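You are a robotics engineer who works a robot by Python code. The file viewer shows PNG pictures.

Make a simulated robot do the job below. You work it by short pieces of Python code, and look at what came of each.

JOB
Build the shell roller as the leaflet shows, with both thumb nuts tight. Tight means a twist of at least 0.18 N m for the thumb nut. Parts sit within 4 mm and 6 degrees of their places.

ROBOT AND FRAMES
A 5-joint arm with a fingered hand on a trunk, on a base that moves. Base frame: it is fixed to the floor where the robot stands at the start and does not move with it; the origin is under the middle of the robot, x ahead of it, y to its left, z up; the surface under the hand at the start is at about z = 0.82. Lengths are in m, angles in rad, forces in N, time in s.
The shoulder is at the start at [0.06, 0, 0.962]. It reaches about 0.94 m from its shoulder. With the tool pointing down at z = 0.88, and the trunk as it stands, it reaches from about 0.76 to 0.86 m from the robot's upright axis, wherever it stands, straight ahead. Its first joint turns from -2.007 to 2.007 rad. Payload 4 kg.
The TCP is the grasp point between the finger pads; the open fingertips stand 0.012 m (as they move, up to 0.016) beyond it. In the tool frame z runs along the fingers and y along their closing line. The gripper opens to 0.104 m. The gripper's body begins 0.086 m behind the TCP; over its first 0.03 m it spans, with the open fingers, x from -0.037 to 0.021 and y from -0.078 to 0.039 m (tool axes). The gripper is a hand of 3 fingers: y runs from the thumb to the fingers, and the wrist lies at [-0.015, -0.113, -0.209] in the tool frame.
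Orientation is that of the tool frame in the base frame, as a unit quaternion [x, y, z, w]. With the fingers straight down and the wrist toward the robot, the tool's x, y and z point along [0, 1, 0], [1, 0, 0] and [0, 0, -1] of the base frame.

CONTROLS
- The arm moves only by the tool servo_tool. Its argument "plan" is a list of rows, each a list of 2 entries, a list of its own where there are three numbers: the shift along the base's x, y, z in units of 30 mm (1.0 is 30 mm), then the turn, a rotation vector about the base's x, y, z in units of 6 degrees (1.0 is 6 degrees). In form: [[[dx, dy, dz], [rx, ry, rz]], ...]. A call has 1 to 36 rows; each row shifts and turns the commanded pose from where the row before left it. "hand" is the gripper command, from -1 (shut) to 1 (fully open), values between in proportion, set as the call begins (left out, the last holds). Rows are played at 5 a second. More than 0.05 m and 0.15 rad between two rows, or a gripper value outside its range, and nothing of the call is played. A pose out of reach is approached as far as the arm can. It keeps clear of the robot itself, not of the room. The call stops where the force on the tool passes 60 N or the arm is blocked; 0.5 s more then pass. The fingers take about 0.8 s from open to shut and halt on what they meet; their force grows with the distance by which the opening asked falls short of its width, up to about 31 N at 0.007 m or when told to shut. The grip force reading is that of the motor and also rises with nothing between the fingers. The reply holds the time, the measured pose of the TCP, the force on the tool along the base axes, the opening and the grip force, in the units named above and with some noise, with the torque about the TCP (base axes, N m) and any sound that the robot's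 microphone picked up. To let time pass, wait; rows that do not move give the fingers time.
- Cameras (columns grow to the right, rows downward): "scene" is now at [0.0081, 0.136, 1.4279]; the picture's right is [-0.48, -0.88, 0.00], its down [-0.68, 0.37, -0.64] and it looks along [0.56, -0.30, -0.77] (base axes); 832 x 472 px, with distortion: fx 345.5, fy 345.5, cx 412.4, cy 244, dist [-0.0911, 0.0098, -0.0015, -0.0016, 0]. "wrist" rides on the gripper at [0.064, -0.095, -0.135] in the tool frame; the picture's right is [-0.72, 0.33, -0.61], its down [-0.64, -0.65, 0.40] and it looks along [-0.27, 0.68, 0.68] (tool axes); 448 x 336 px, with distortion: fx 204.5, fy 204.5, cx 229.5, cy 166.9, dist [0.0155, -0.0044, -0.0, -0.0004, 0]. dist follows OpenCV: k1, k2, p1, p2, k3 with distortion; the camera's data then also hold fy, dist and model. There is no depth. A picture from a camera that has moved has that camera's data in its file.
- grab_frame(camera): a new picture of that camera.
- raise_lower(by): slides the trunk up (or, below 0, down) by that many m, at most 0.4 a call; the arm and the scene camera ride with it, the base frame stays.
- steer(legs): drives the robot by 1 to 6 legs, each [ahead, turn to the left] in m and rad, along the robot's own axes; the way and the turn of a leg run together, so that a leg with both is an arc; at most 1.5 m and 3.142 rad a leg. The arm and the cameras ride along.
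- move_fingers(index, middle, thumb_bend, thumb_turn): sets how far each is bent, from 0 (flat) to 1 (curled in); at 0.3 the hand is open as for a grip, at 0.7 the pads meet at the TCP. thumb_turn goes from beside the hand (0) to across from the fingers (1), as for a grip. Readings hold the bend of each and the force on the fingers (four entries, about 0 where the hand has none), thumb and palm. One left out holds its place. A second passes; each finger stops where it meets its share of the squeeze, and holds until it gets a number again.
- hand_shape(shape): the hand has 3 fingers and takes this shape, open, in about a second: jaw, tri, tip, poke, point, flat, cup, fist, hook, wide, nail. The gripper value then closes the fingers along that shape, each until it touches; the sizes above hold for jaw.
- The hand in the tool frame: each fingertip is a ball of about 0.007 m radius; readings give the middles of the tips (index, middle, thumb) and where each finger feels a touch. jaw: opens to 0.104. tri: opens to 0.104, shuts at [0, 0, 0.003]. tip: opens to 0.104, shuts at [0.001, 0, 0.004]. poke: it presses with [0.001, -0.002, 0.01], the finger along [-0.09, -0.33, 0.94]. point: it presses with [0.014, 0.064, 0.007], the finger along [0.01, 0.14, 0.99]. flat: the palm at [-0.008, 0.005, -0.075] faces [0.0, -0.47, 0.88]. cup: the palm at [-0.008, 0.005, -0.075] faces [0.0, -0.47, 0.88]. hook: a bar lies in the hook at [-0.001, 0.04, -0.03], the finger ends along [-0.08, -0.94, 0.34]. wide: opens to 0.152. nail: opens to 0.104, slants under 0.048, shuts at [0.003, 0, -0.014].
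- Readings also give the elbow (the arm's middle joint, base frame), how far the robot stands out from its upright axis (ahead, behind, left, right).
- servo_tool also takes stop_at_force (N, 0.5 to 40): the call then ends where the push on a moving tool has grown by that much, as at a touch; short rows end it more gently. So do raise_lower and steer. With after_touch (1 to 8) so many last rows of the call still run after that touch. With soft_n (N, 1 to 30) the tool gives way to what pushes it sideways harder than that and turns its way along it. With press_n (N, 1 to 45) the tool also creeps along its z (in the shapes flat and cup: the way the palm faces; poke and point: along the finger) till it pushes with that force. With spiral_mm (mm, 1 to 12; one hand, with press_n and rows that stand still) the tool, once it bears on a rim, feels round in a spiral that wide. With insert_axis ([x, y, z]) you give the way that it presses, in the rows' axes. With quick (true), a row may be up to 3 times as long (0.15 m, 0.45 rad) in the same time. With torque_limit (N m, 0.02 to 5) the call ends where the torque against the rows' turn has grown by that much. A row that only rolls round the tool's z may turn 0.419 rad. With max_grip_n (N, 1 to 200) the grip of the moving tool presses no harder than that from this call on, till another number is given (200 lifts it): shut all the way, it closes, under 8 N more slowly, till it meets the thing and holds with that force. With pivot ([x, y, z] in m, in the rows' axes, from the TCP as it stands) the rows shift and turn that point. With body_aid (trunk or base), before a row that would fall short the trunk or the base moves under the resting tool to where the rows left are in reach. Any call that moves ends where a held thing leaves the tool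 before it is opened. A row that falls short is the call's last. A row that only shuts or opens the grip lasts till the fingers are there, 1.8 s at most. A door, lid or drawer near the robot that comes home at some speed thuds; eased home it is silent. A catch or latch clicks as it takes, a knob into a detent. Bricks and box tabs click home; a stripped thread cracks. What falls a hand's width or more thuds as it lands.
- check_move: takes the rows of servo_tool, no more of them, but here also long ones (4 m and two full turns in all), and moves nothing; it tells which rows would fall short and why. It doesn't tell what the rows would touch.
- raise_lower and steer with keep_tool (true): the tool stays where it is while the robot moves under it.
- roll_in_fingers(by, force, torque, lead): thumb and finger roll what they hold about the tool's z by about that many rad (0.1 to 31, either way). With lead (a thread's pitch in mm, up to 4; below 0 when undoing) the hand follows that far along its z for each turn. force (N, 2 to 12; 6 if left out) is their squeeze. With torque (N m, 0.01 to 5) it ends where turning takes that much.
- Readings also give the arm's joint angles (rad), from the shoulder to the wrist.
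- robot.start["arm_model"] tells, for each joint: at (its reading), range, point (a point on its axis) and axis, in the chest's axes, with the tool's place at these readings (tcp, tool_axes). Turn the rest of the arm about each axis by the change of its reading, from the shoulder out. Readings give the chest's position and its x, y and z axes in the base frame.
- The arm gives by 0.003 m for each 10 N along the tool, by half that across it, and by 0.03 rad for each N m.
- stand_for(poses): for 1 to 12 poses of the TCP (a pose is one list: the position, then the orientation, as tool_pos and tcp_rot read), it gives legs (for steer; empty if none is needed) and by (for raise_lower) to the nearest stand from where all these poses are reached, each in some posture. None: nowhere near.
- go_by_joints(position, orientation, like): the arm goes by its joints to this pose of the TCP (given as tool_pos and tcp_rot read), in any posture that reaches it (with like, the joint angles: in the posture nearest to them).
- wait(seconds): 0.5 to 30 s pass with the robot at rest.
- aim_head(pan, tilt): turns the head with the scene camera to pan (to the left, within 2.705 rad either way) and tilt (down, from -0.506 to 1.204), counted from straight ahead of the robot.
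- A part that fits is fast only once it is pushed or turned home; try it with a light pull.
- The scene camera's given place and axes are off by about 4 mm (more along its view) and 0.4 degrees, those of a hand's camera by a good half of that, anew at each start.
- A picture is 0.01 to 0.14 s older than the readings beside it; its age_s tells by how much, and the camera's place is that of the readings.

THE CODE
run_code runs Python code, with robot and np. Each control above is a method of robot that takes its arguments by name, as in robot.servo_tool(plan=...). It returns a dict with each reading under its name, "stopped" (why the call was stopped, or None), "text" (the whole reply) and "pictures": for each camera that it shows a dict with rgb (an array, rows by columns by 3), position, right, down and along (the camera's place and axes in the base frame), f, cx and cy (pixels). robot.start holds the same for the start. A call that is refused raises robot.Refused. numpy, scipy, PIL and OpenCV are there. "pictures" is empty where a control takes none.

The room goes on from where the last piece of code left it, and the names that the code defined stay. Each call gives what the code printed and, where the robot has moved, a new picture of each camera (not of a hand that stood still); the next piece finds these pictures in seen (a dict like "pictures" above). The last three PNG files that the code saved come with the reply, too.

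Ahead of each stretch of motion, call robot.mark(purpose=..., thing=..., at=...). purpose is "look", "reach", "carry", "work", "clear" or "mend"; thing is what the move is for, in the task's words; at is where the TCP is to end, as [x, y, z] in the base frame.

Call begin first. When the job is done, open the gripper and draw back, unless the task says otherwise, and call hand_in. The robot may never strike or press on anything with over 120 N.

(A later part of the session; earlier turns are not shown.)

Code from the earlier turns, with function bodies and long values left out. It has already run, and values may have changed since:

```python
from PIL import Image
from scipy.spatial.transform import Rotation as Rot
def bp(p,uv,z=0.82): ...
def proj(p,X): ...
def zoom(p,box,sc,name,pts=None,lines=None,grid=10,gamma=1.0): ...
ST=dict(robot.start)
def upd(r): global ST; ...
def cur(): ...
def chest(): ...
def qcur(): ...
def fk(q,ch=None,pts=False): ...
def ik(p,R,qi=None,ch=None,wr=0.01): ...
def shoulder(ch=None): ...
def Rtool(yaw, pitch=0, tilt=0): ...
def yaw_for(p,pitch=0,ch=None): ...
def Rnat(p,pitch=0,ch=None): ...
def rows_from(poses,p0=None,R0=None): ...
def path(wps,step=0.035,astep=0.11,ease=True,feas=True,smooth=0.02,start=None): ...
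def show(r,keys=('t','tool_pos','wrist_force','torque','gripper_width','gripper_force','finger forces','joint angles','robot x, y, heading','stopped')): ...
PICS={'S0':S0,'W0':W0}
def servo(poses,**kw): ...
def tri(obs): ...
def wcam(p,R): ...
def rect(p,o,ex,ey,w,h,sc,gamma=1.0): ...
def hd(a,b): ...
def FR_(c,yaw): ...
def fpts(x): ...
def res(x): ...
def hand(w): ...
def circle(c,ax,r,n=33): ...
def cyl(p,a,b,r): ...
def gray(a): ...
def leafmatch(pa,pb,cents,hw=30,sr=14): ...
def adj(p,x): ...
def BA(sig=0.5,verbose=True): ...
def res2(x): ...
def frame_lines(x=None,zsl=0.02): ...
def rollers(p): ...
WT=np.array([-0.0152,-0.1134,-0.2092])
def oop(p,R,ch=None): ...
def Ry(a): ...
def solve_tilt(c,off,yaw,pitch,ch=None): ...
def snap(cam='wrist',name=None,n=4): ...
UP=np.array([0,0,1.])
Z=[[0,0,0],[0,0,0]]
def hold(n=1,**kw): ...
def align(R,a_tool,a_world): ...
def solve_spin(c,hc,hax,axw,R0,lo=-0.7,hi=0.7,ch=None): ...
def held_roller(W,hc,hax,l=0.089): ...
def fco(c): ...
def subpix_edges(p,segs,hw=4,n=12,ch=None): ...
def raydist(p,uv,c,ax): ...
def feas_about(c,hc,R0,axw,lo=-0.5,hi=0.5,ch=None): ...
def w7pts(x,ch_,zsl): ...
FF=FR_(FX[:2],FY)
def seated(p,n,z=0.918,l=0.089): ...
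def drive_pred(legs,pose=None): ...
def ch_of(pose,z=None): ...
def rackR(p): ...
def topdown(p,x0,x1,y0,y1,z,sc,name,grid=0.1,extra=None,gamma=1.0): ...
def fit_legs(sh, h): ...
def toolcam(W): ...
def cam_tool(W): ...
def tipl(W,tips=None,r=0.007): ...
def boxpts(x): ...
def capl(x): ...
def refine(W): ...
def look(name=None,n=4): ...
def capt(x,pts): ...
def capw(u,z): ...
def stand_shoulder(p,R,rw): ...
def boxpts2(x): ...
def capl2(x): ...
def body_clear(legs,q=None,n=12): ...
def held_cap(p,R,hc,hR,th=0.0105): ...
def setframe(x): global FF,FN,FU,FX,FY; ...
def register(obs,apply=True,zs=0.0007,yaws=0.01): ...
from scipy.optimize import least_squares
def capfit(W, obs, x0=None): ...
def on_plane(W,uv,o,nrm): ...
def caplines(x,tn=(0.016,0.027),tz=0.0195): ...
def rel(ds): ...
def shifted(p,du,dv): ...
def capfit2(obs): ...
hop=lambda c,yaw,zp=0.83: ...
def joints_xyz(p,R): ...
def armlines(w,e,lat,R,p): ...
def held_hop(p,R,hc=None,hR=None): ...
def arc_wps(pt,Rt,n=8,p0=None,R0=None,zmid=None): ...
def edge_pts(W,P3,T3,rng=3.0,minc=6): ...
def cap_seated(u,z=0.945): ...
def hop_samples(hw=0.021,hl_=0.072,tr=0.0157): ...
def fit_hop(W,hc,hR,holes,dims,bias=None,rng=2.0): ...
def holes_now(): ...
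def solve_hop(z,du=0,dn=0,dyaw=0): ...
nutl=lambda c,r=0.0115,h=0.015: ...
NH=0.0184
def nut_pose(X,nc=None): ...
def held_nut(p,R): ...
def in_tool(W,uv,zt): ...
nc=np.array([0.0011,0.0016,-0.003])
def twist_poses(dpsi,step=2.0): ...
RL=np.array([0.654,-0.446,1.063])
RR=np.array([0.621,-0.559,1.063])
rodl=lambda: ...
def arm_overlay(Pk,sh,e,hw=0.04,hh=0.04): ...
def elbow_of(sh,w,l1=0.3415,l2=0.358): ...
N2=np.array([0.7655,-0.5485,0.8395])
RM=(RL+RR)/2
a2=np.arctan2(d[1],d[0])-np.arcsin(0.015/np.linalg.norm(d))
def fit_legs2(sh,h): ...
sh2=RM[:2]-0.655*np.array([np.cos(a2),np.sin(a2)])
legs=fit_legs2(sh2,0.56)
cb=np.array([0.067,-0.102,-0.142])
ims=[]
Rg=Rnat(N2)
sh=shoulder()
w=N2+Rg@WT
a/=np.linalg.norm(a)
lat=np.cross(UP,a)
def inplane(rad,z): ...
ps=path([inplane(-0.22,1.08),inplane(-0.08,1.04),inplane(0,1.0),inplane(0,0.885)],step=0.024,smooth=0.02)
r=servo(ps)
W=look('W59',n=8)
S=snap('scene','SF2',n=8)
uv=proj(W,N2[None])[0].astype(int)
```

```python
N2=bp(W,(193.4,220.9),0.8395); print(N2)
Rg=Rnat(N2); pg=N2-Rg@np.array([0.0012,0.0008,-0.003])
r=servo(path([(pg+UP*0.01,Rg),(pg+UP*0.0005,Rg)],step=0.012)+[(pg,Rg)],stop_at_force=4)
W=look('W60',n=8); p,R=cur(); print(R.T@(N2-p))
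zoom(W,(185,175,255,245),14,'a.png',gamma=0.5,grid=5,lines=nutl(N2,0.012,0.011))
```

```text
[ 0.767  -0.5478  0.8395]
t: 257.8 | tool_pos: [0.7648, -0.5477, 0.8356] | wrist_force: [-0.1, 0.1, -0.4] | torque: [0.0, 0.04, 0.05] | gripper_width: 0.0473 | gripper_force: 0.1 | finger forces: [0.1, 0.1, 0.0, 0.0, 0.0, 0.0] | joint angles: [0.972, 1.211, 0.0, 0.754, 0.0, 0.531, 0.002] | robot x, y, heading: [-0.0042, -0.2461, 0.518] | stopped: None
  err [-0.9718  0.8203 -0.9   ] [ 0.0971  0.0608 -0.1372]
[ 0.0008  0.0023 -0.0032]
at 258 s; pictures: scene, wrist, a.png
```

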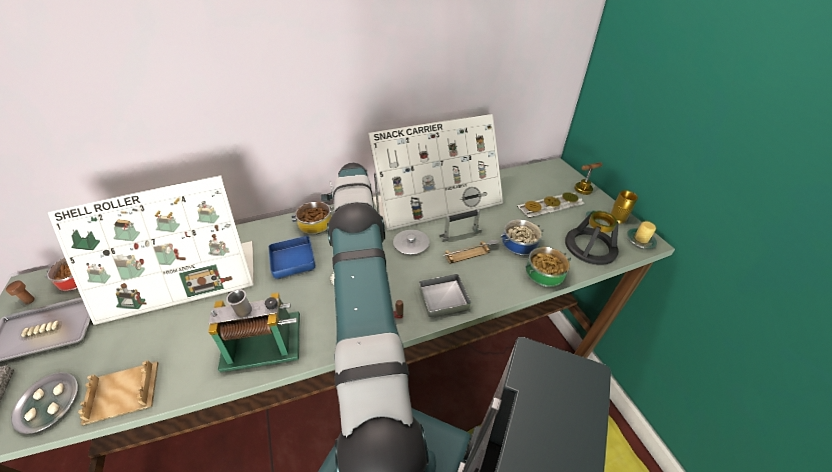

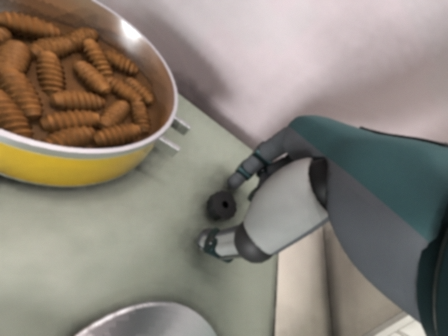

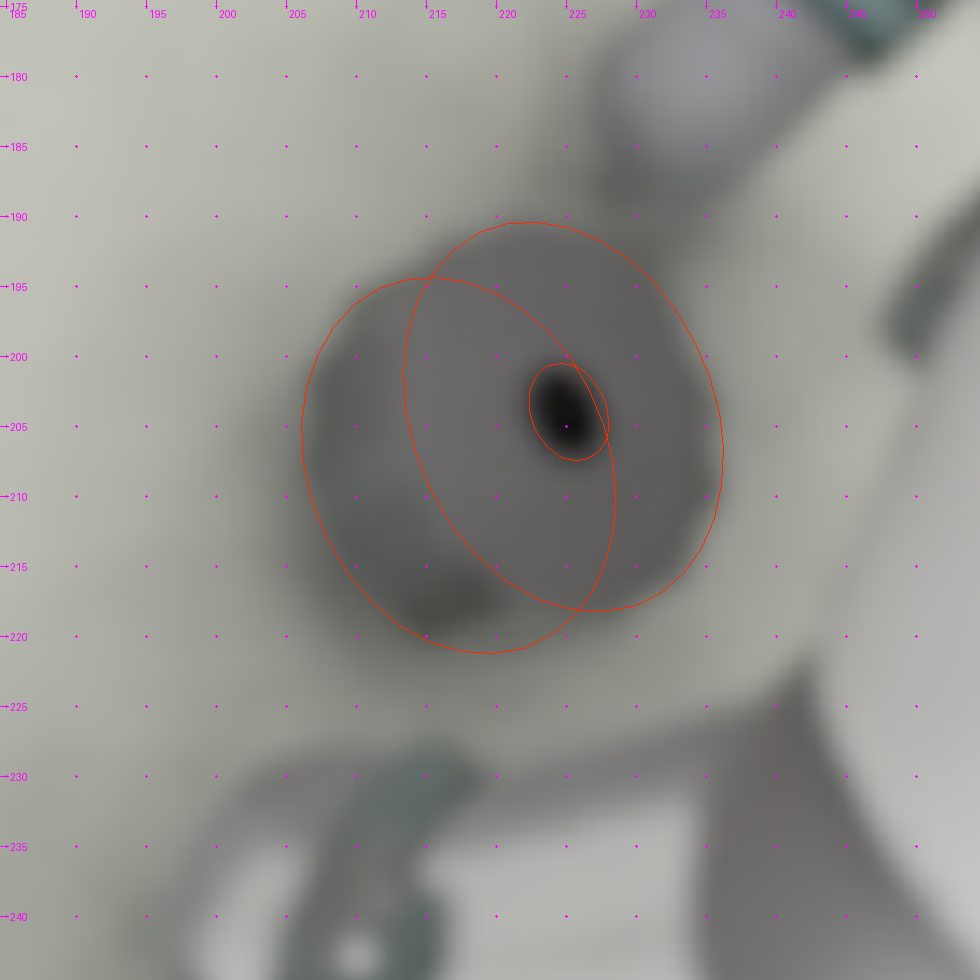

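```python
r=hold(5,hand=-1,max_grip_n=10); print(ST['touch'])
assert ST['gripper_width']>0.015
SL=FF(-0.0614,0,0.9641)
pt,Rt=nut_pose(SL+UP*0.02)
robot.mark(purpose='carry',thing='second thumb nut',at=nut_pose(SL)[0].tolist())
X1,_=inplane(-0.215,1.07); top=np.r_[pt[:2],1.045]
wps=[inplane(0,0.995),inplane(-0.08,1.04),(X1,Rg)]+arc_wps(top,Rt,n=5,p0=X1,R0=Rg)+[(pt,Rt)]
ps=path(wps,step=0.03,smooth=0.018); print(len(ps),path.worst)
r=servo(ps)
W=look('W61',n=10); p,R=cur(); print(ST['touch']); S=snap('scene','SF3',n=8)
print(fco(p+R@(nc+[0,0,NH])))
zoom(W,(120,150,320,336),5,'a.png',gamma=0.7,lines=held_nut(p,R)+cap_seated(0.0614)+cap_seated(-0.0614)+frame_lines())
zoom(W,(175,175,255,245),13,'b.png',gamma=0.6,grid=5)
```

```text
t: 261.0 | tool_pos: [0.7647, -0.5476, 0.8355] | wrist_force: [0.2, 0.0, -0.4] | torque: [0.0, 0.0, 0.03] | gripper_width: 0.0201 | gripper_force: 9.8 | finger forces: [8.9, 0.0, 0.0, 0.0, 8.9, 0.0] | joint angles: [0.972, 1.211, 0.0, 0.756, 0.0, 0.531, 0.002] | robot x, y, heading: [-0.0042, -0.2461, 0.518] | stopped: None
[[0.0012, 0.0067, 0.0035], None, [0.0001, -0.0186, 0.003]]
30 [np.float64(2.721506507884429e-07), np.float64(0.0027540007088324614)]
t: 267.5 | tool_pos: [0.5053, -0.0781, 0.9993] | wrist_force: [-1.0, 1.0, 0.2] | torque: [-0.04, -0.01, 0.03] | gripper_width: 0.0202 | gripper_force: 9.9 | finger forces: [8.9, 0.1, 0.0, 0.0, 8.9, 0.0] | joint angles: [0.253, 0.068, 0.0, 2.178, 0.0, 0.248, 0.0] | robot x, y, heading: [-0.0042, -0.2461, 0.518] | stopped: None
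  err [-1.7662  0.7459 -0.2   ] [ 0.0238 -0.1599  0.1415]
[[0.0012, 0.0067, 0.0039], None, [0.0021, -0.0187, 0.003]]
[-0.0609 -0.0018  0.984 ]
at 267 s; pictures: scene, wrist, a.png, b.png
```

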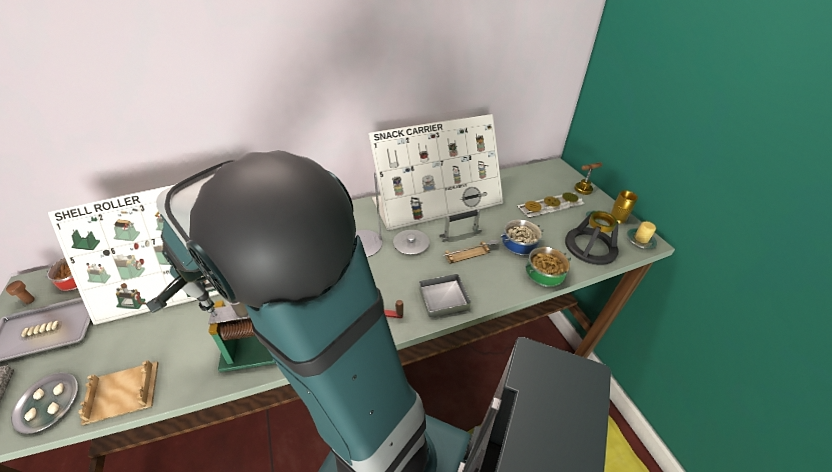

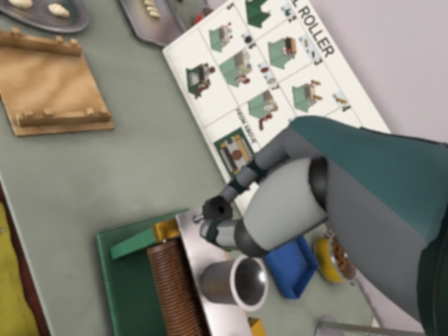

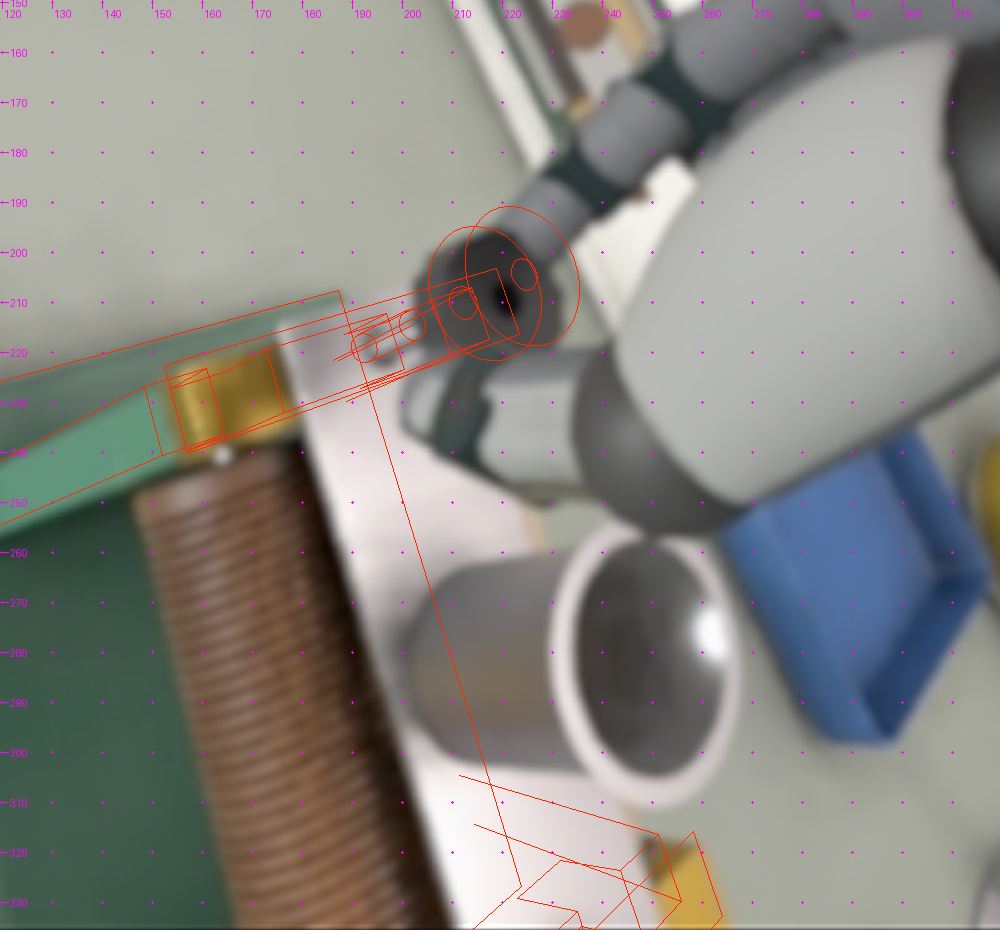

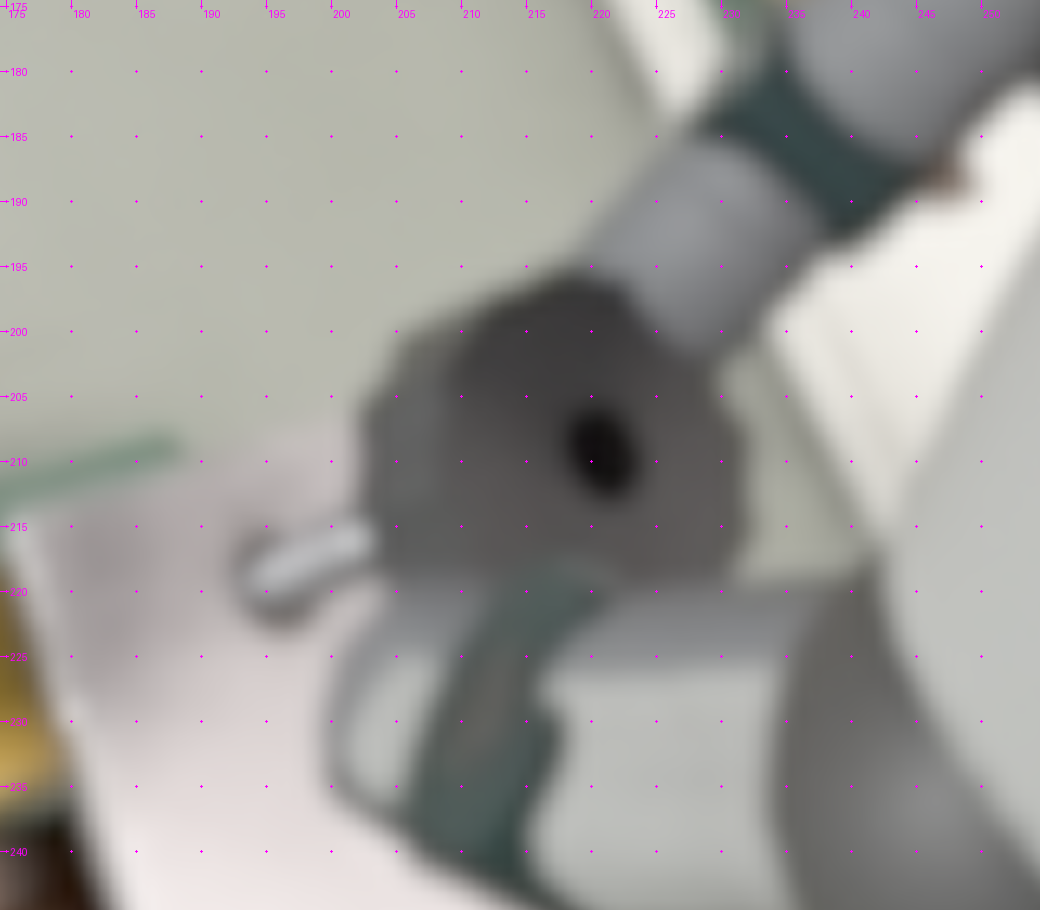

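```python
nc=in_tool(W,(220.8,209.5),-0.0032); print(nc)
for uv,z in [((195.8,219.2),0.948),((202.5,216.2),0.9641)]:
    X=bp(W,uv,z); print(fco(X),np.round(R.T@(X-p)*1000,2))
print(proj(W,np.array([FF(-0.0614,0,0.948),FF(-0.0614,0,0.9641)])))
zoom(W,(185,195,225,235),24,'b.png',gamma=1.0,grid=5,lines=cap_seated(-0.0614,0.948)[1:]+held_nut(p,R))
zoom(W,(90,200,190,300),10,'a.png',gamma=0.7,grid=5,lines=frame_lines()+cap_seated(-0.0614))
```

```text
[ 0.0024 -0.0047 -0.0032]
[-0.0601  0.0019  0.948 ] [-1.81  3.85 51.42]
[-0.0598 -0.0002  0.9641] [-0.72  2.12 35.31]
[[193.9061 218.5039]
 [202.1466 214.6026]]
at 267 s; pictures: b.png, a.png
```

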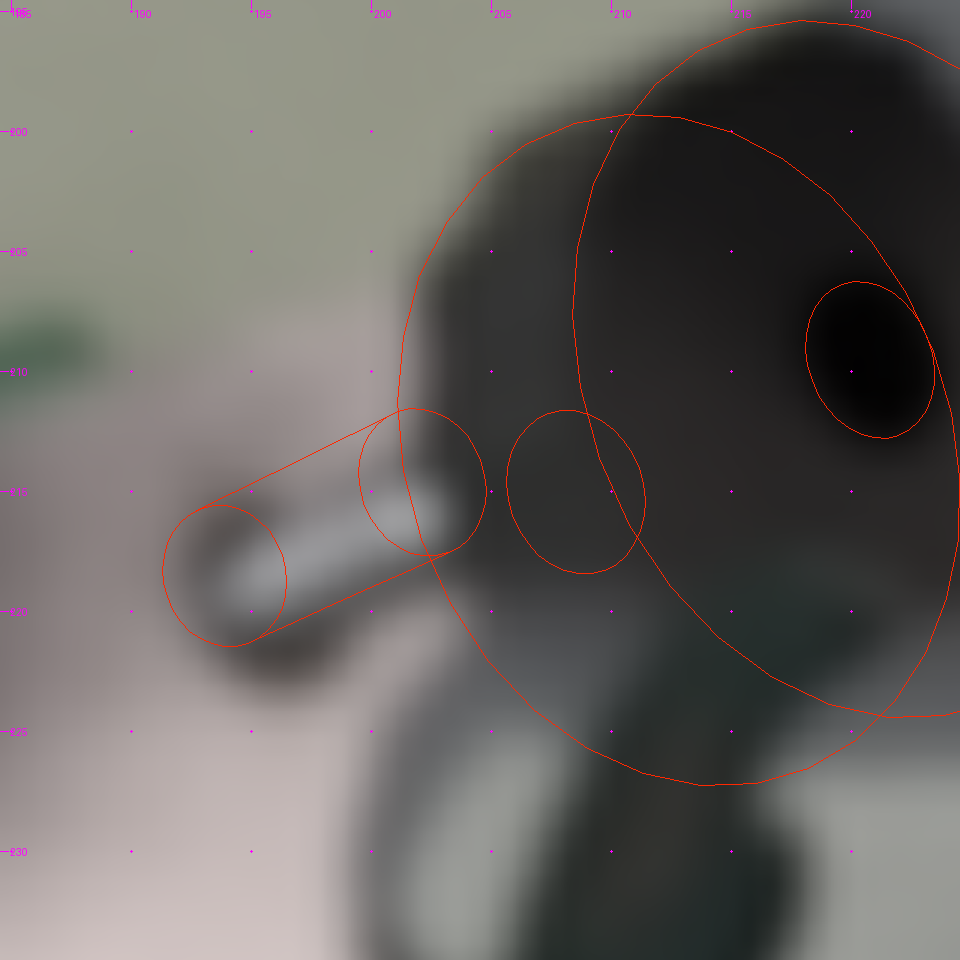

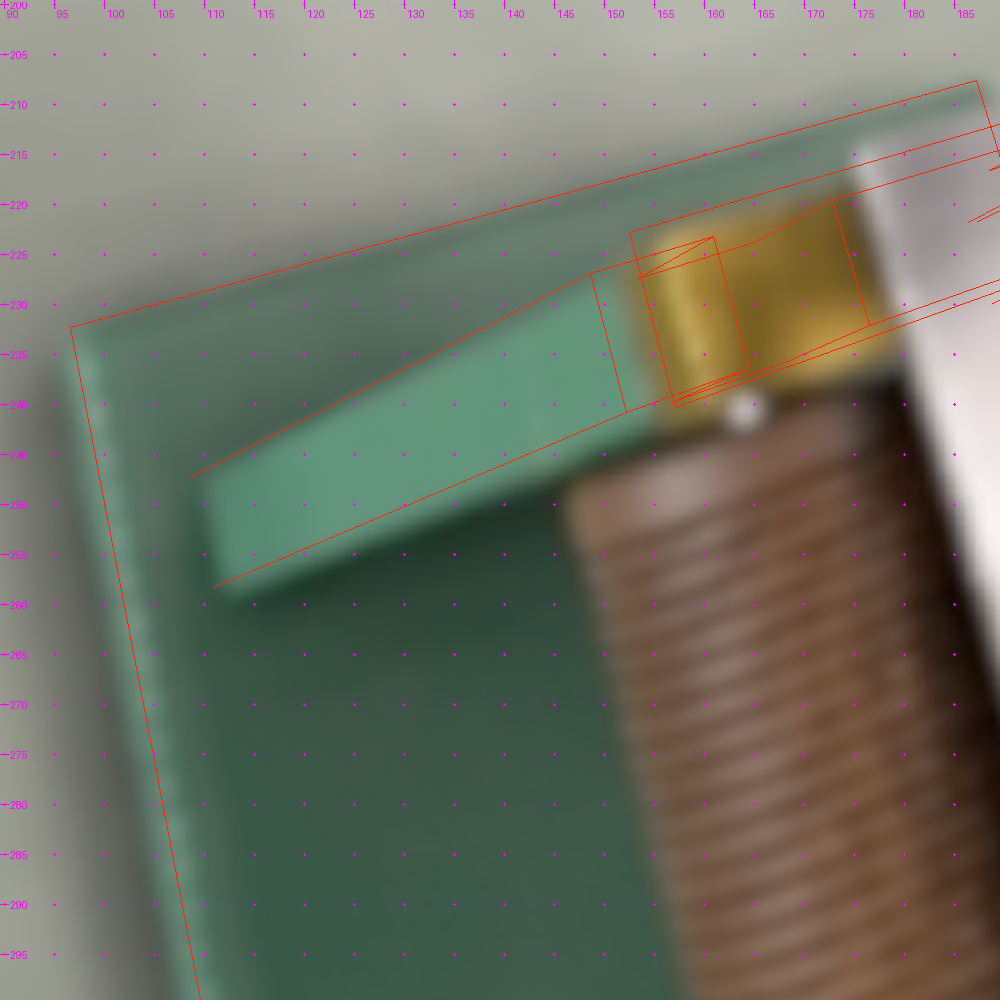

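```python
p1,R1=nut_pose(FF(-0.0605,0.0026,0.9641+0.007))
ps=path([(p1+UP*0.004,R1),(p1,R1)],step=0.006)+[(p1-UP*d,R1) for d in np.arange(0.003,0.0241,0.003)]
r=servo(ps,stop_at_force=2.5)
W=look('W62',n=8); p,R=cur(); print(ST['touch'],fco(p+R@(nc+[0,0,NH])))
zoom(W,(175,175,255,245),13,'b.png',gamma=0.6,grid=5,lines=cap_seated(-0.0614,0.948)[1:]+held_nut(p,R))
```

```text
t: 270.0 | tool_pos: [0.5165, -0.0803, 0.9771] | wrist_force: [-0.1, -0.3, -0.2] | torque: [0.0, 0.01, 0.03] | gripper_width: 0.0206 | gripper_force: 10.0 | finger forces: [9.1, 0.1, 0.0, 0.0, 9.2, 0.1] | joint angles: [0.264, 0.131, 0.0, 2.171, 0.0, 0.192, -0.002] | robot x, y, heading: [-0.0042, -0.2461, 0.518] | stopped: stopped in row 10: the force on the tool changed by as much as was asked; the commanded pose now lies on the row's line, as far along as the tool got
  err [ 0.9719  0.0831 14.8   ] [-0.1607 -0.0207  0.1824]
[[0.0007, 0.0078, 0.0043], None, [0.0009, -0.0182, 0.0033]] [-0.0608  0.0034  0.9624]
at 270 s; pictures: scene, wrist, b.png
```

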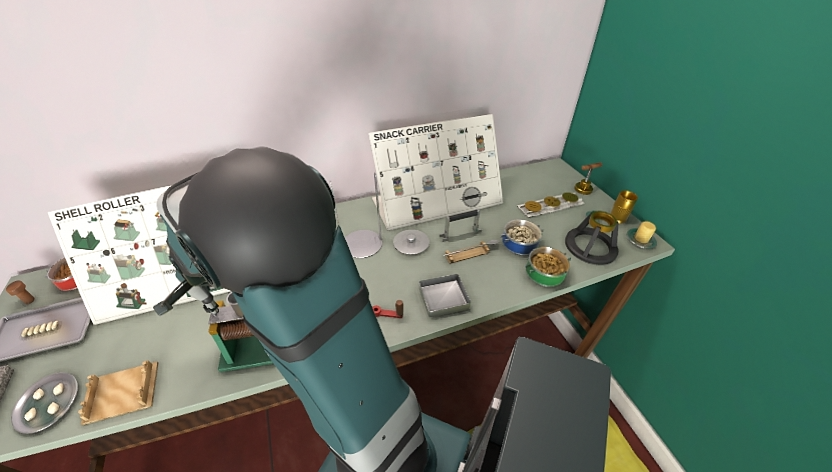

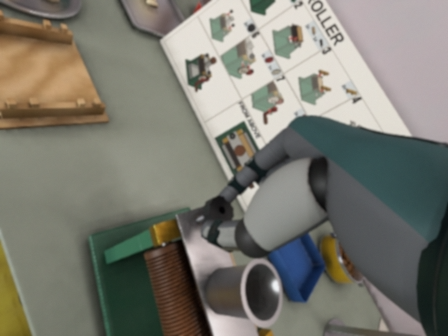

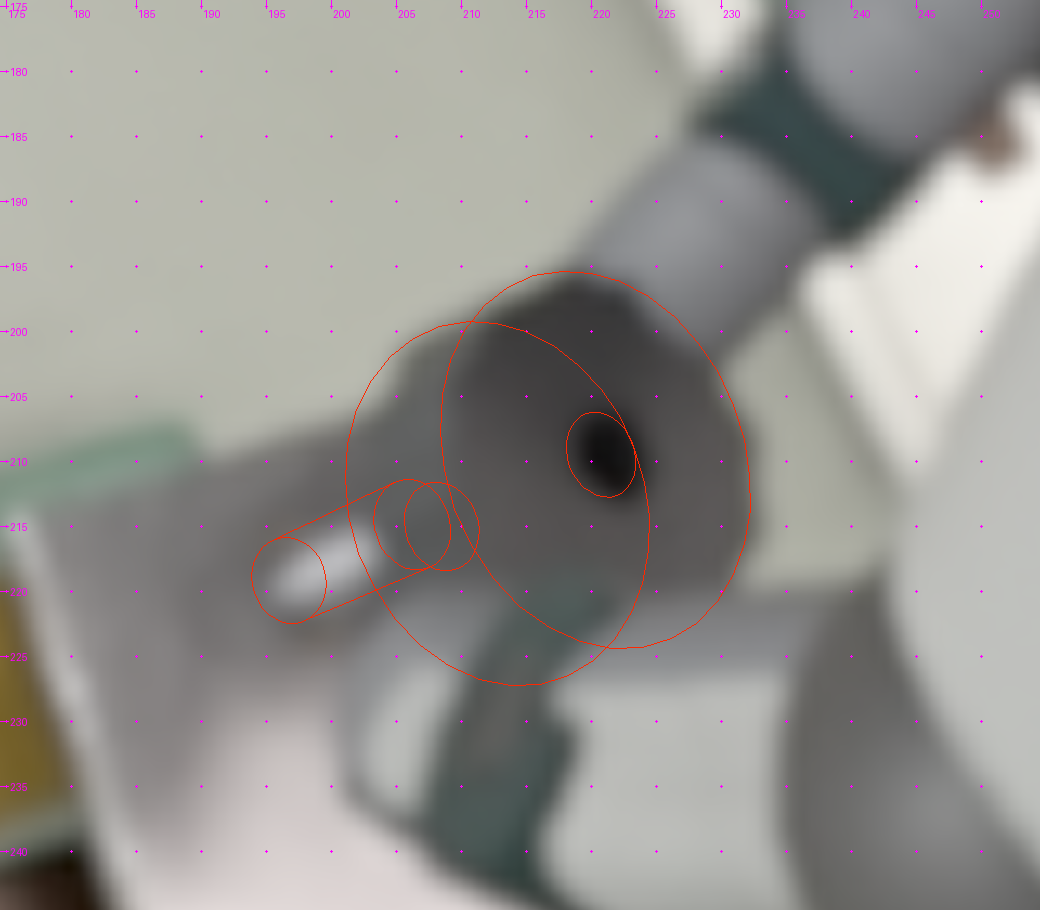

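```python
robot.mark(purpose='work',thing='second thumb nut',at=(p-UP*0.015).tolist())
r=upd(robot.servo_tool(plan=[Z]*5,press_n=4,spiral_mm=3,max_grip_n=12)); show(r); print(r.get('the tool went since the first touch'),r.get('mean force'))
W=look('W63',n=10); p,R=cur(); print(ST['touch'],fco(p+R@(nc+[0,0,NH])))
zoom(W,(175,175,255,245),13,'b.png',gamma=0.6,grid=5,lines=cap_seated(-0.0614,0.948)[1:]+held_nut(p,R))
```

```text
t: 287.0 | tool_pos: [0.5197, -0.0803, 0.9766] | wrist_force: [-0.1, -0.6, 4.3] | torque: [-0.03, 0.03, 0.02] | gripper_width: 0.0179 | gripper_force: 12.0 | finger forces: [11.1, 0.0, 0.1, 0.0, 11.3, 0.0] | joint angles: [0.265, 0.145, 0.0, 2.157, 0.0, 0.195, -0.003] | robot x, y, heading: [-0.0043, -0.2461, 0.518] | stopped: None
[0.0038, -0.0002, -0.0004] [0.09, -0.3, 2.25]
[[0.0012, 0.0067, 0.0035], None, [0.0017, -0.0169, 0.0026]] [-0.0621  0.0067  0.9618]
at 287 s; pictures: scene, wrist, b.png
```

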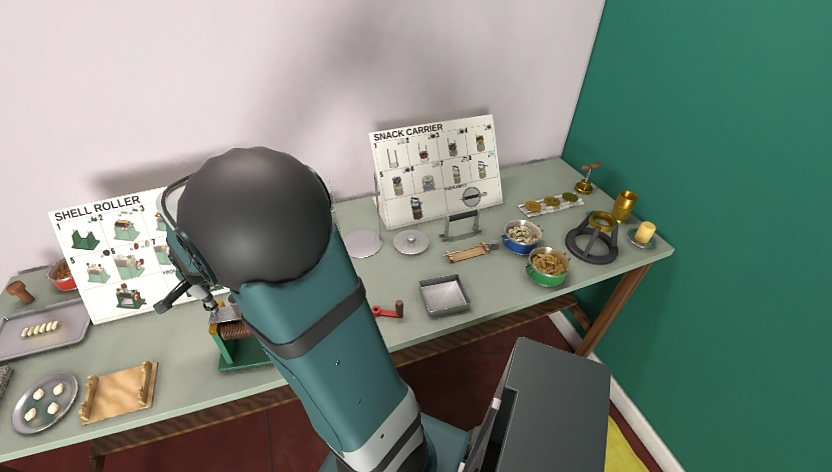

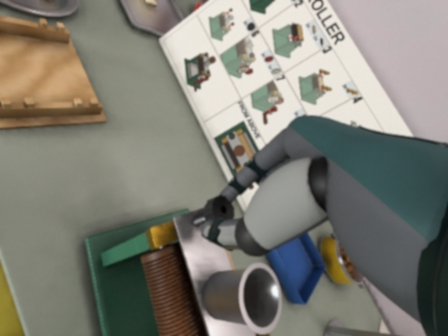

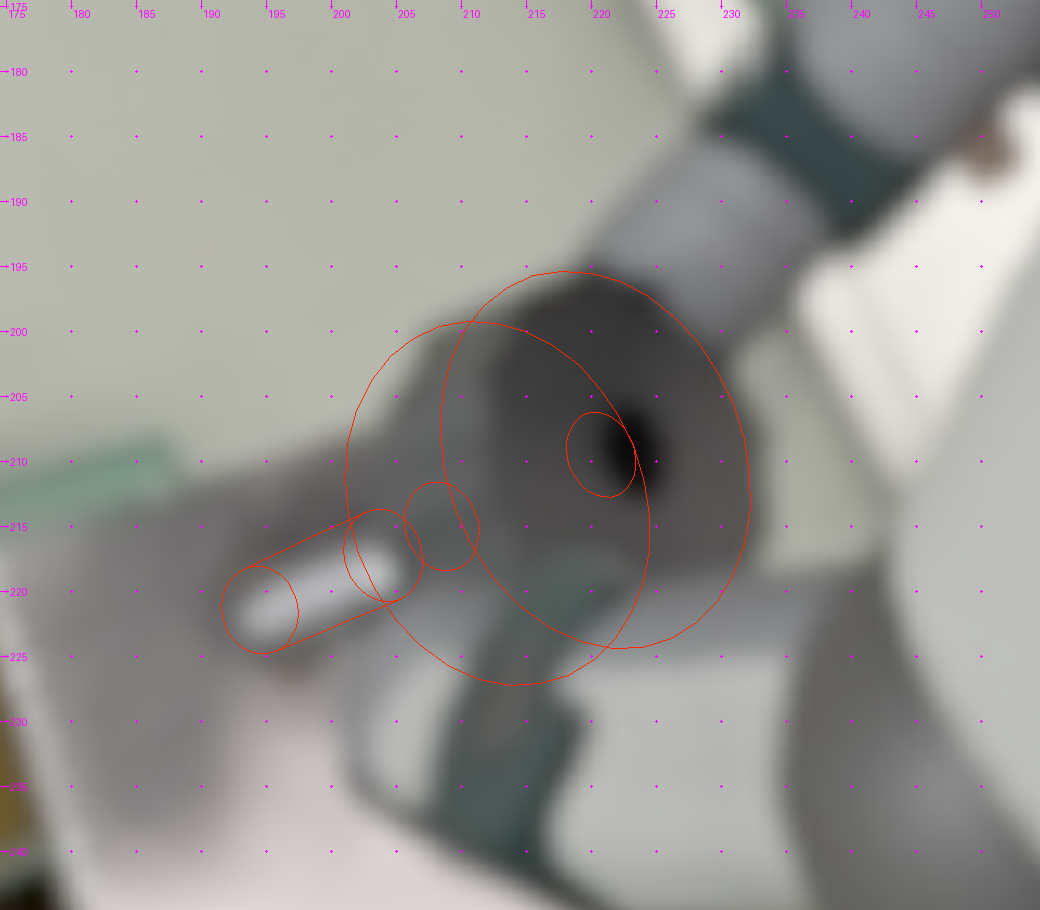

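```python
S=snap('scene','SF4',n=16); W=look('W63',n=12); p,R=cur()
uv=proj(S,SL[None])[0].astype(int); box=(uv[0]-22,uv[1]-24,uv[0]+22,uv[1]+18)
zoom(S,box,22,'a.png',gamma=0.7,grid=5,lines=cap_seated(-0.0614,0.948)[1:]+held_nut(p,R))
zoom(PICS['SF3'],box,22,'c.png',gamma=0.7,grid=5,lines=cap_seated(-0.0614,0.948)[1:]+held_nut(*PICS['SF3']['tool']))
zoom(W,(185,185,245,235),17,'b.png',gamma=0.5,grid=5)
```

```text
at 287 s; pictures: a.png, c.png, b.png
```

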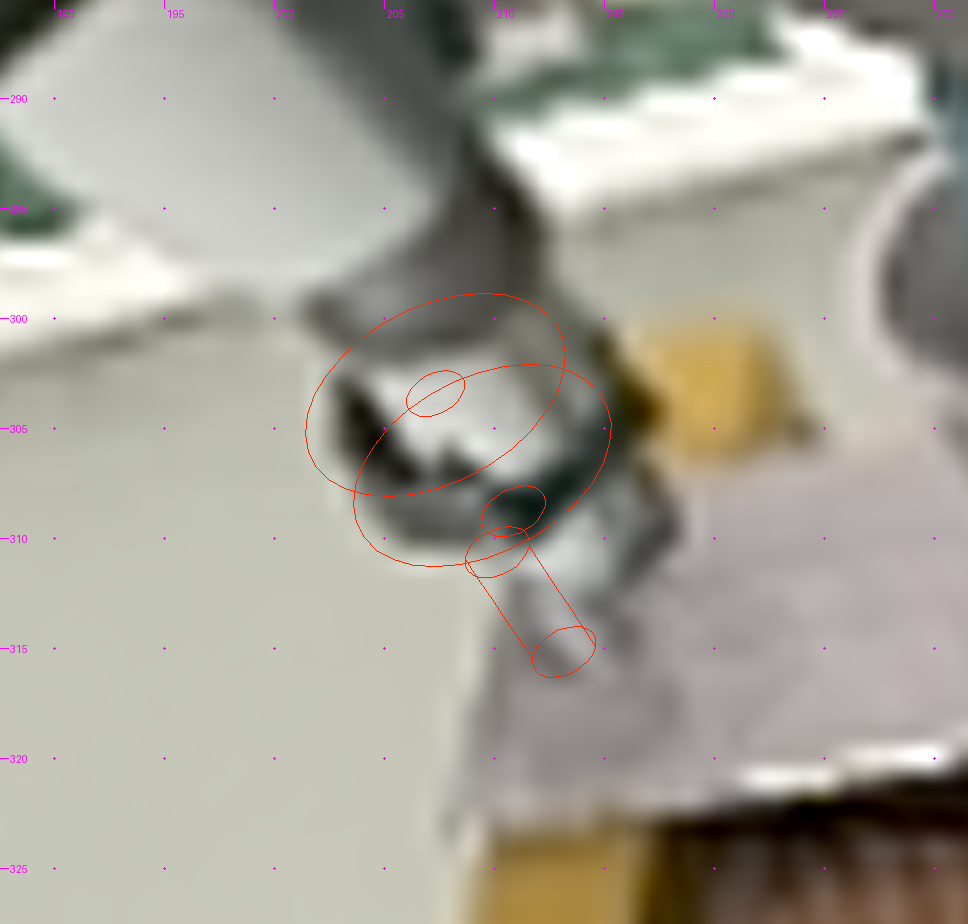

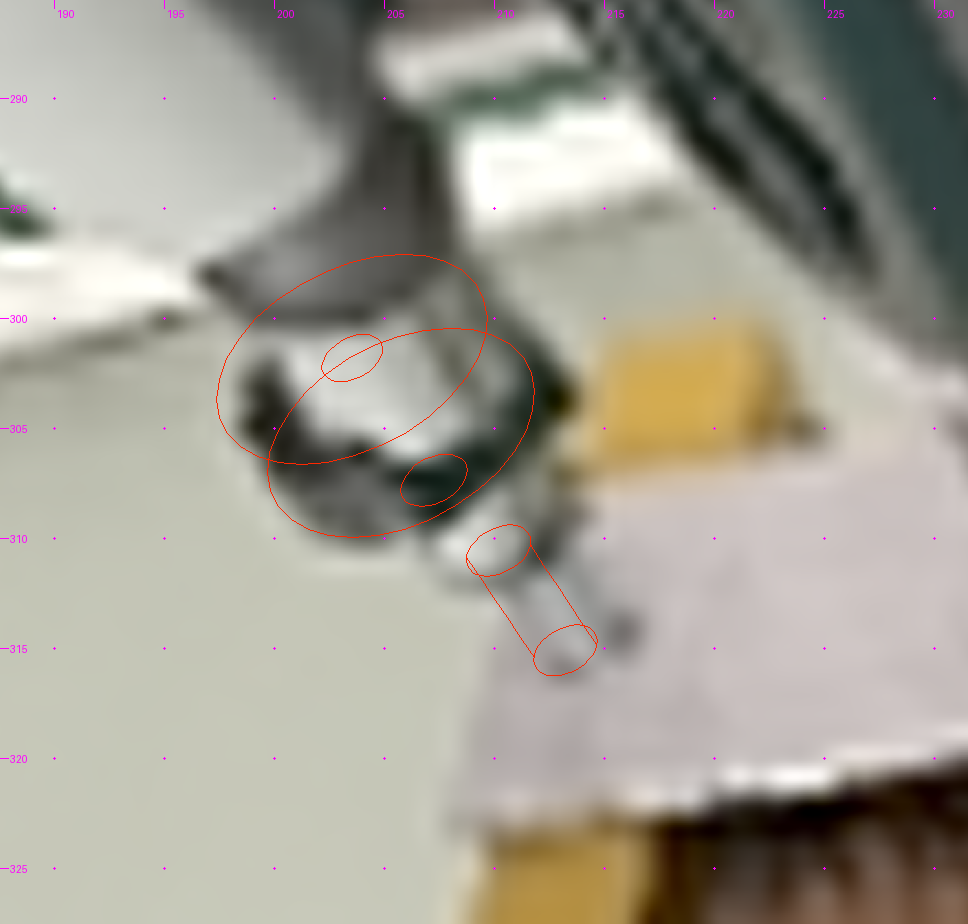

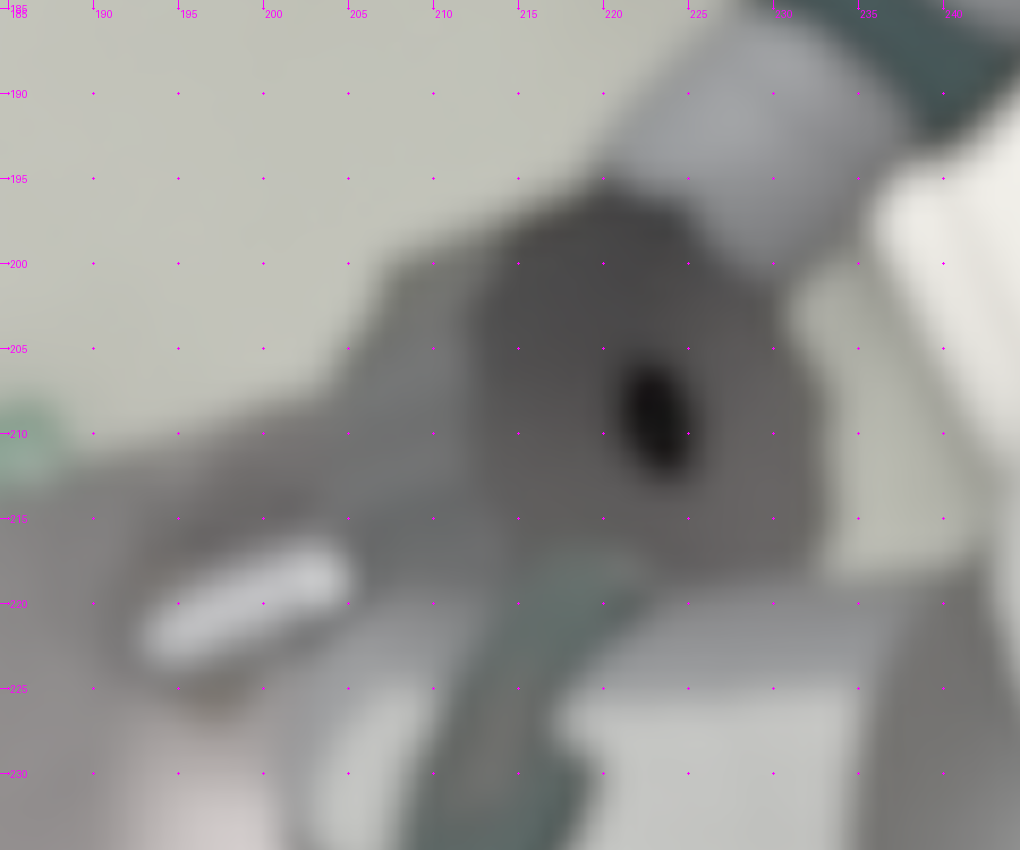

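```python
def nut_model(W,c,th,r=0.0118,h=0.0105):
    p,R=W['tool']; z=R@Rot.from_rotvec([0,th,0]).as_matrix()[:,2]; C=p+R@c
    return [circle(C,z,r),circle(C+z*h,z,r),circle(C,z,0.0026),circle(C+z*NH,z,0.003),circle(C+z*NH,z,0.007)],C,z
def feats(W,c,th):
    L,C,z=nut_model(W,c,th); a=proj(W,L[0]); b=proj(W,L[1])
    return np.r_[proj(W,C[None])[0],a[:,0].min(),a[:,0].max(),b[:,0].min()]
W61=PICS['W61']; f0=feats(W61,nc,0); o61=np.array([220.8,209.5,208.8,232.2,202.0]); print(f0-o61)
o63=np.array([223.1,209.1,212.2,233.3,203.6])
def ff(x):
    th=x[0]; piv=np.array([nc[0],nc[1],0.0033]); c=piv+Rot.from_rotvec([0,th,0]).as_matrix()@(nc-piv)+x[1:4]
    return np.r_[(feats(W,c,th)-(f0-o61)-o63)/np.array([0.2,0.2,0.4,0.4,0.6]),x[1]/0.0006,(x[2]-0.0003)/0.0006,x[3]/0.001]
r=least_squares(ff,[0.1,0,0,0],x_scale=[0.01,0.001,0.001,0.001]); th=r.x[0]; print(np.degrees(th),r.x[1:]*1000,np.round(r.fun,1),np.degrees(np.sqrt(np.linalg.inv(r.jac.T@r.jac)[0,0])))
piv=np.array([nc[0],nc[1],0.0033]); nc2=piv+Rot.from_rotvec([0,th,0]).as_matrix()@(nc-piv)+r.x[1:4]; nax=Rot.from_rotvec([0,th,0]).as_matrix()[:,2]
print(nc2,nc2+nax*NH, R.T@(bp(W,(203.4,218.6),0.9641)-p), fco(bp(W,(203.4,218.6),0.9641)),fco(bp(W,(194.8,221.8),0.948)))
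zoom(W,(185,185,245,235),17,'b.png',gamma=0.5,grid=5,lines=nut_model(W,nc2,th)[0])
zoom(PICS['W62'],(185,185,245,235),17,'a.png',gamma=0.5,grid=5)
zoom(PICS['W53'],(185,185,245,235),17,'c.png',gamma=0.5,grid=5)
```

```text
[-0.      0.     -0.1959 -0.1497 -0.3824]
7.614932068797734 [-0.2203  0.7518 -1.3399] [-0.4  0.2  0.  -0.1  0.6 -0.4  0.8 -1.3] 1.9901786339223624
[ 0.0014 -0.004  -0.0045] [ 0.0038 -0.004   0.0138] [ 0.0061 -0.0118  0.0129] [-0.0605 -0.0011  0.9641] [-0.061   0.0001  0.948 ]
at 287 s; pictures: b.png, a.png, c.png
```

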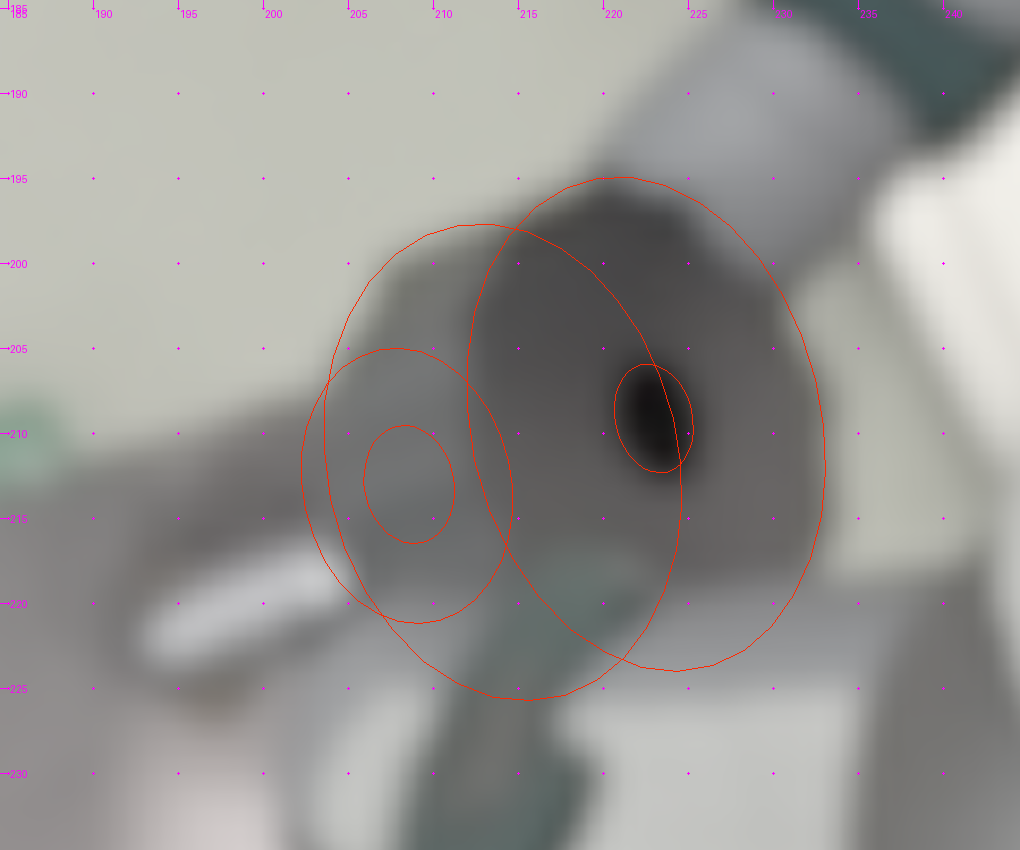

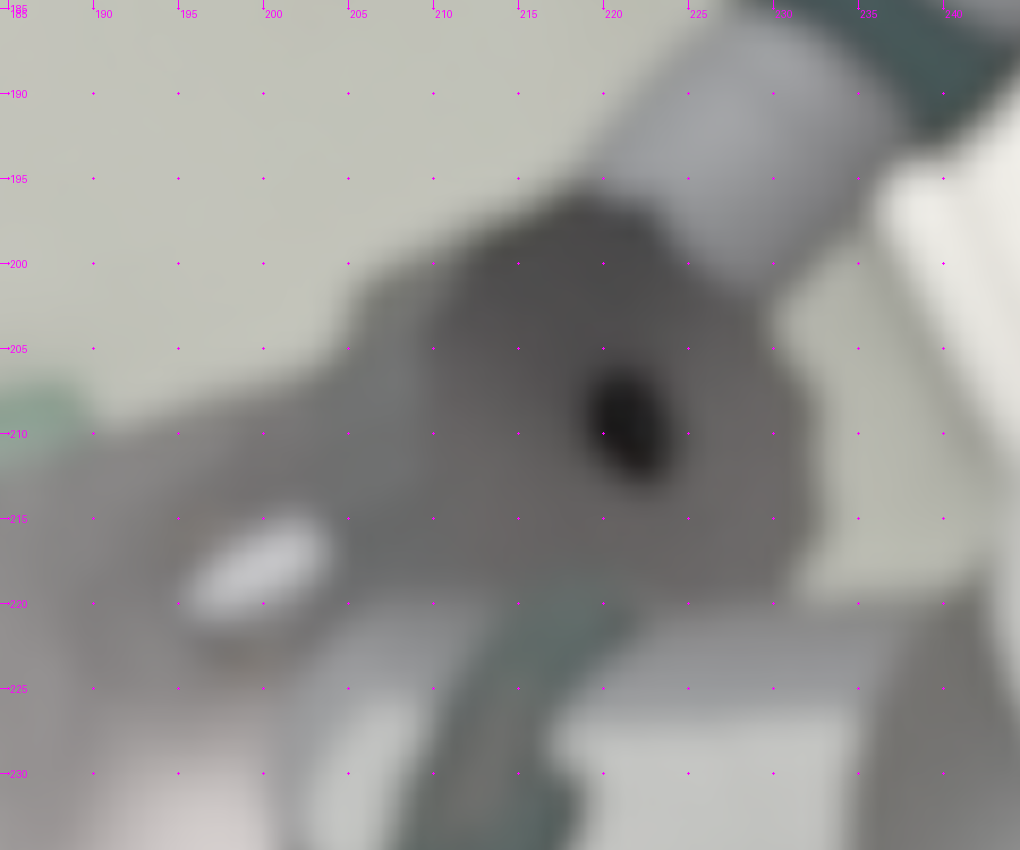

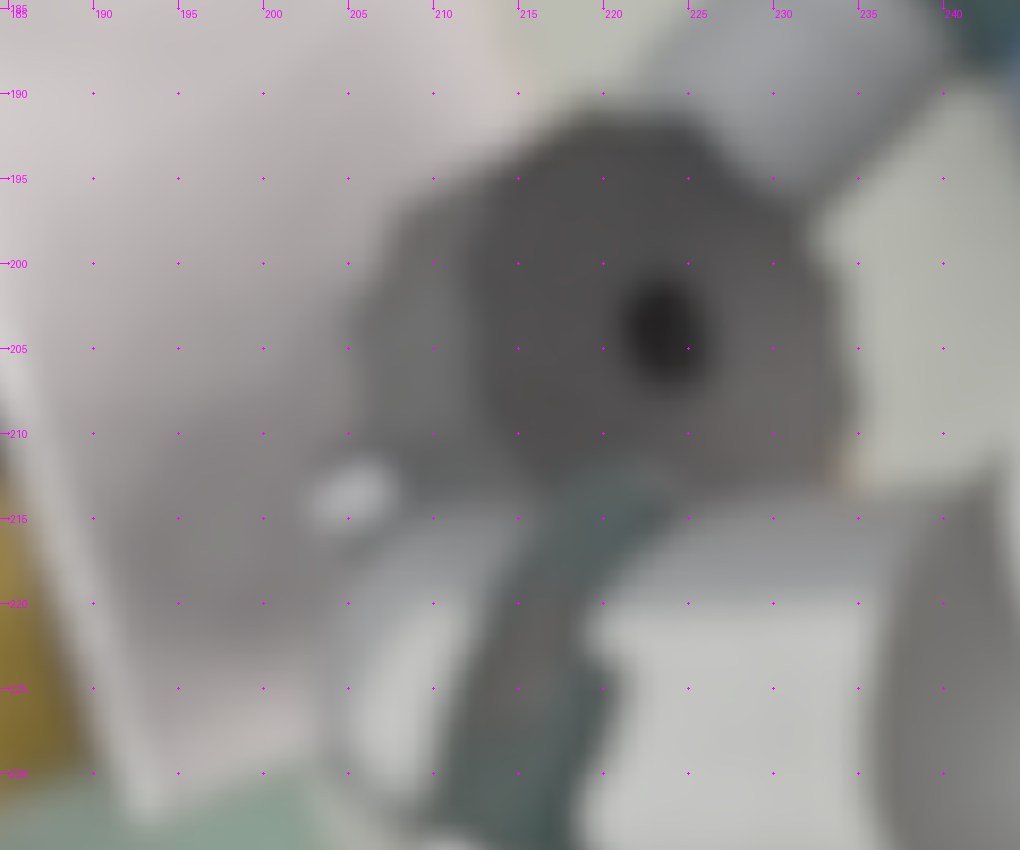

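```python
def tl(Wk,X): p_,R_=Wk['tool']; return R_.T@(X-p_)
W53=PICS['W53']
b1=bp(W53,(202.6,214.7),0.948)
axes=[]
for k,uv in [('W54',(224.3,204.6)),('W55',(223.9,205.0))]:
    Wk=PICS[k]; p_,R_=Wk['tool']; axes.append(p_+R_@in_tool(Wk,uv,-0.003)); print(k,fco(axes[-1]))
ax1=np.mean(axes,0); delta=(ax1-b1)*[1,1,0]; print('b1',fco(b1),'delta',delta)
b52=bp(PICS['W52'],(194.6,218.3),0.948); print('b52',fco(b52))
for k,uv in [('W61',(193.9,219.6)),('W62',(195.5,220.3)),('W63',(192.8,223.0))]:
    print(k,fco(bp(PICS[k],uv,0.948)),fco(bp(PICS[k],uv,0.948)+delta))
Wk=PICS['W62']; p_,R_=Wk['tool']; print('nut at first contact',fco(p_+R_@nc))
print('now',fco(p+R@(nc2+nax*NH)))
```

```text
W54 [0.0618 0.002  0.9699]
W55 [0.0611 0.0011 0.9664]
b1 [ 0.0609 -0.0018  0.948 ] delta [ 0.0029 -0.0018  0.    ]
b52 [ 0.0613 -0.0017  0.948 ]
W61 [-0.0604 -0.0004  0.948 ] [-0.0599  0.003   0.948 ]
W62 [-0.0608 -0.0017  0.948 ] [-0.0603  0.0017  0.948 ]
W63 [-0.0606 -0.0022  0.948 ] [-0.0601  0.0012  0.948 ]
nut at first contact [-0.0608  0.0034  0.9808]
now [-0.0636  0.0065  0.9633]
at 287 s; pictures: none, as the robot has not moved
```

```python
robot.mark(purpose='mend',thing='second thumb nut',at=(p-UP*0.012).tolist())
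nb=nc2+nax*NH
Xs=FF(-0.0601,0.0014,0.9641)
p1,R1,t=solve_spin(Xs+UP*0.005,nb,nax,-UP,R); print(np.degrees(t),np.degrees(Rot.from_matrix(R.T@R1).as_rotvec()))
ps=[(p+UP*0.003,R)]+path([(p1,R1)],step=0.006,astep=0.06,start=(p+UP*0.005,R))+[(p1,R1)]
r=servo(ps,max_grip_n=22)
W=look('W64',n=12); p,R=cur(); print(ST['touch'],fco(p+R@nb))
zoom(W,(185,185,245,235),17,'b.png',gamma=0.5,grid=5,lines=nut_model(W,nc2,th)[0]+cap_seated(-0.0614,0.948)[1:])
zoom(W,(185,185,245,235),17,'a.png',gamma=0.5,grid=5)
```

```text
-11.000181746898402 [ -0.791   -7.5167 -10.9763]
t: 288.6 | tool_pos: [0.5135, -0.0788, 0.9808] | wrist_force: [-0.6, -0.1, -0.4] | torque: [0.0, 0.01, 0.02] | gripper_width: 0.0132 | gripper_force: 21.5 | finger forces: [20.6, 0.0, 0.0, 0.0, 20.6, 0.0] | joint angles: [0.244, 0.117, 0.0, 2.176, 0.0, 0.187, -0.216] | robot x, y, heading: [-0.0042, -0.2461, 0.518] | stopped: None
  err [ 0.0056  0.3289 -2.4361] [ 0.0744 -0.1408  0.1687]
[[0.0016, 0.0073, 0.0041], None, [0.0012, -0.0167, 0.0033]] [-0.0608  0.0017  0.9668]
at 289 s; pictures: scene, wrist, b.png, a.png
```

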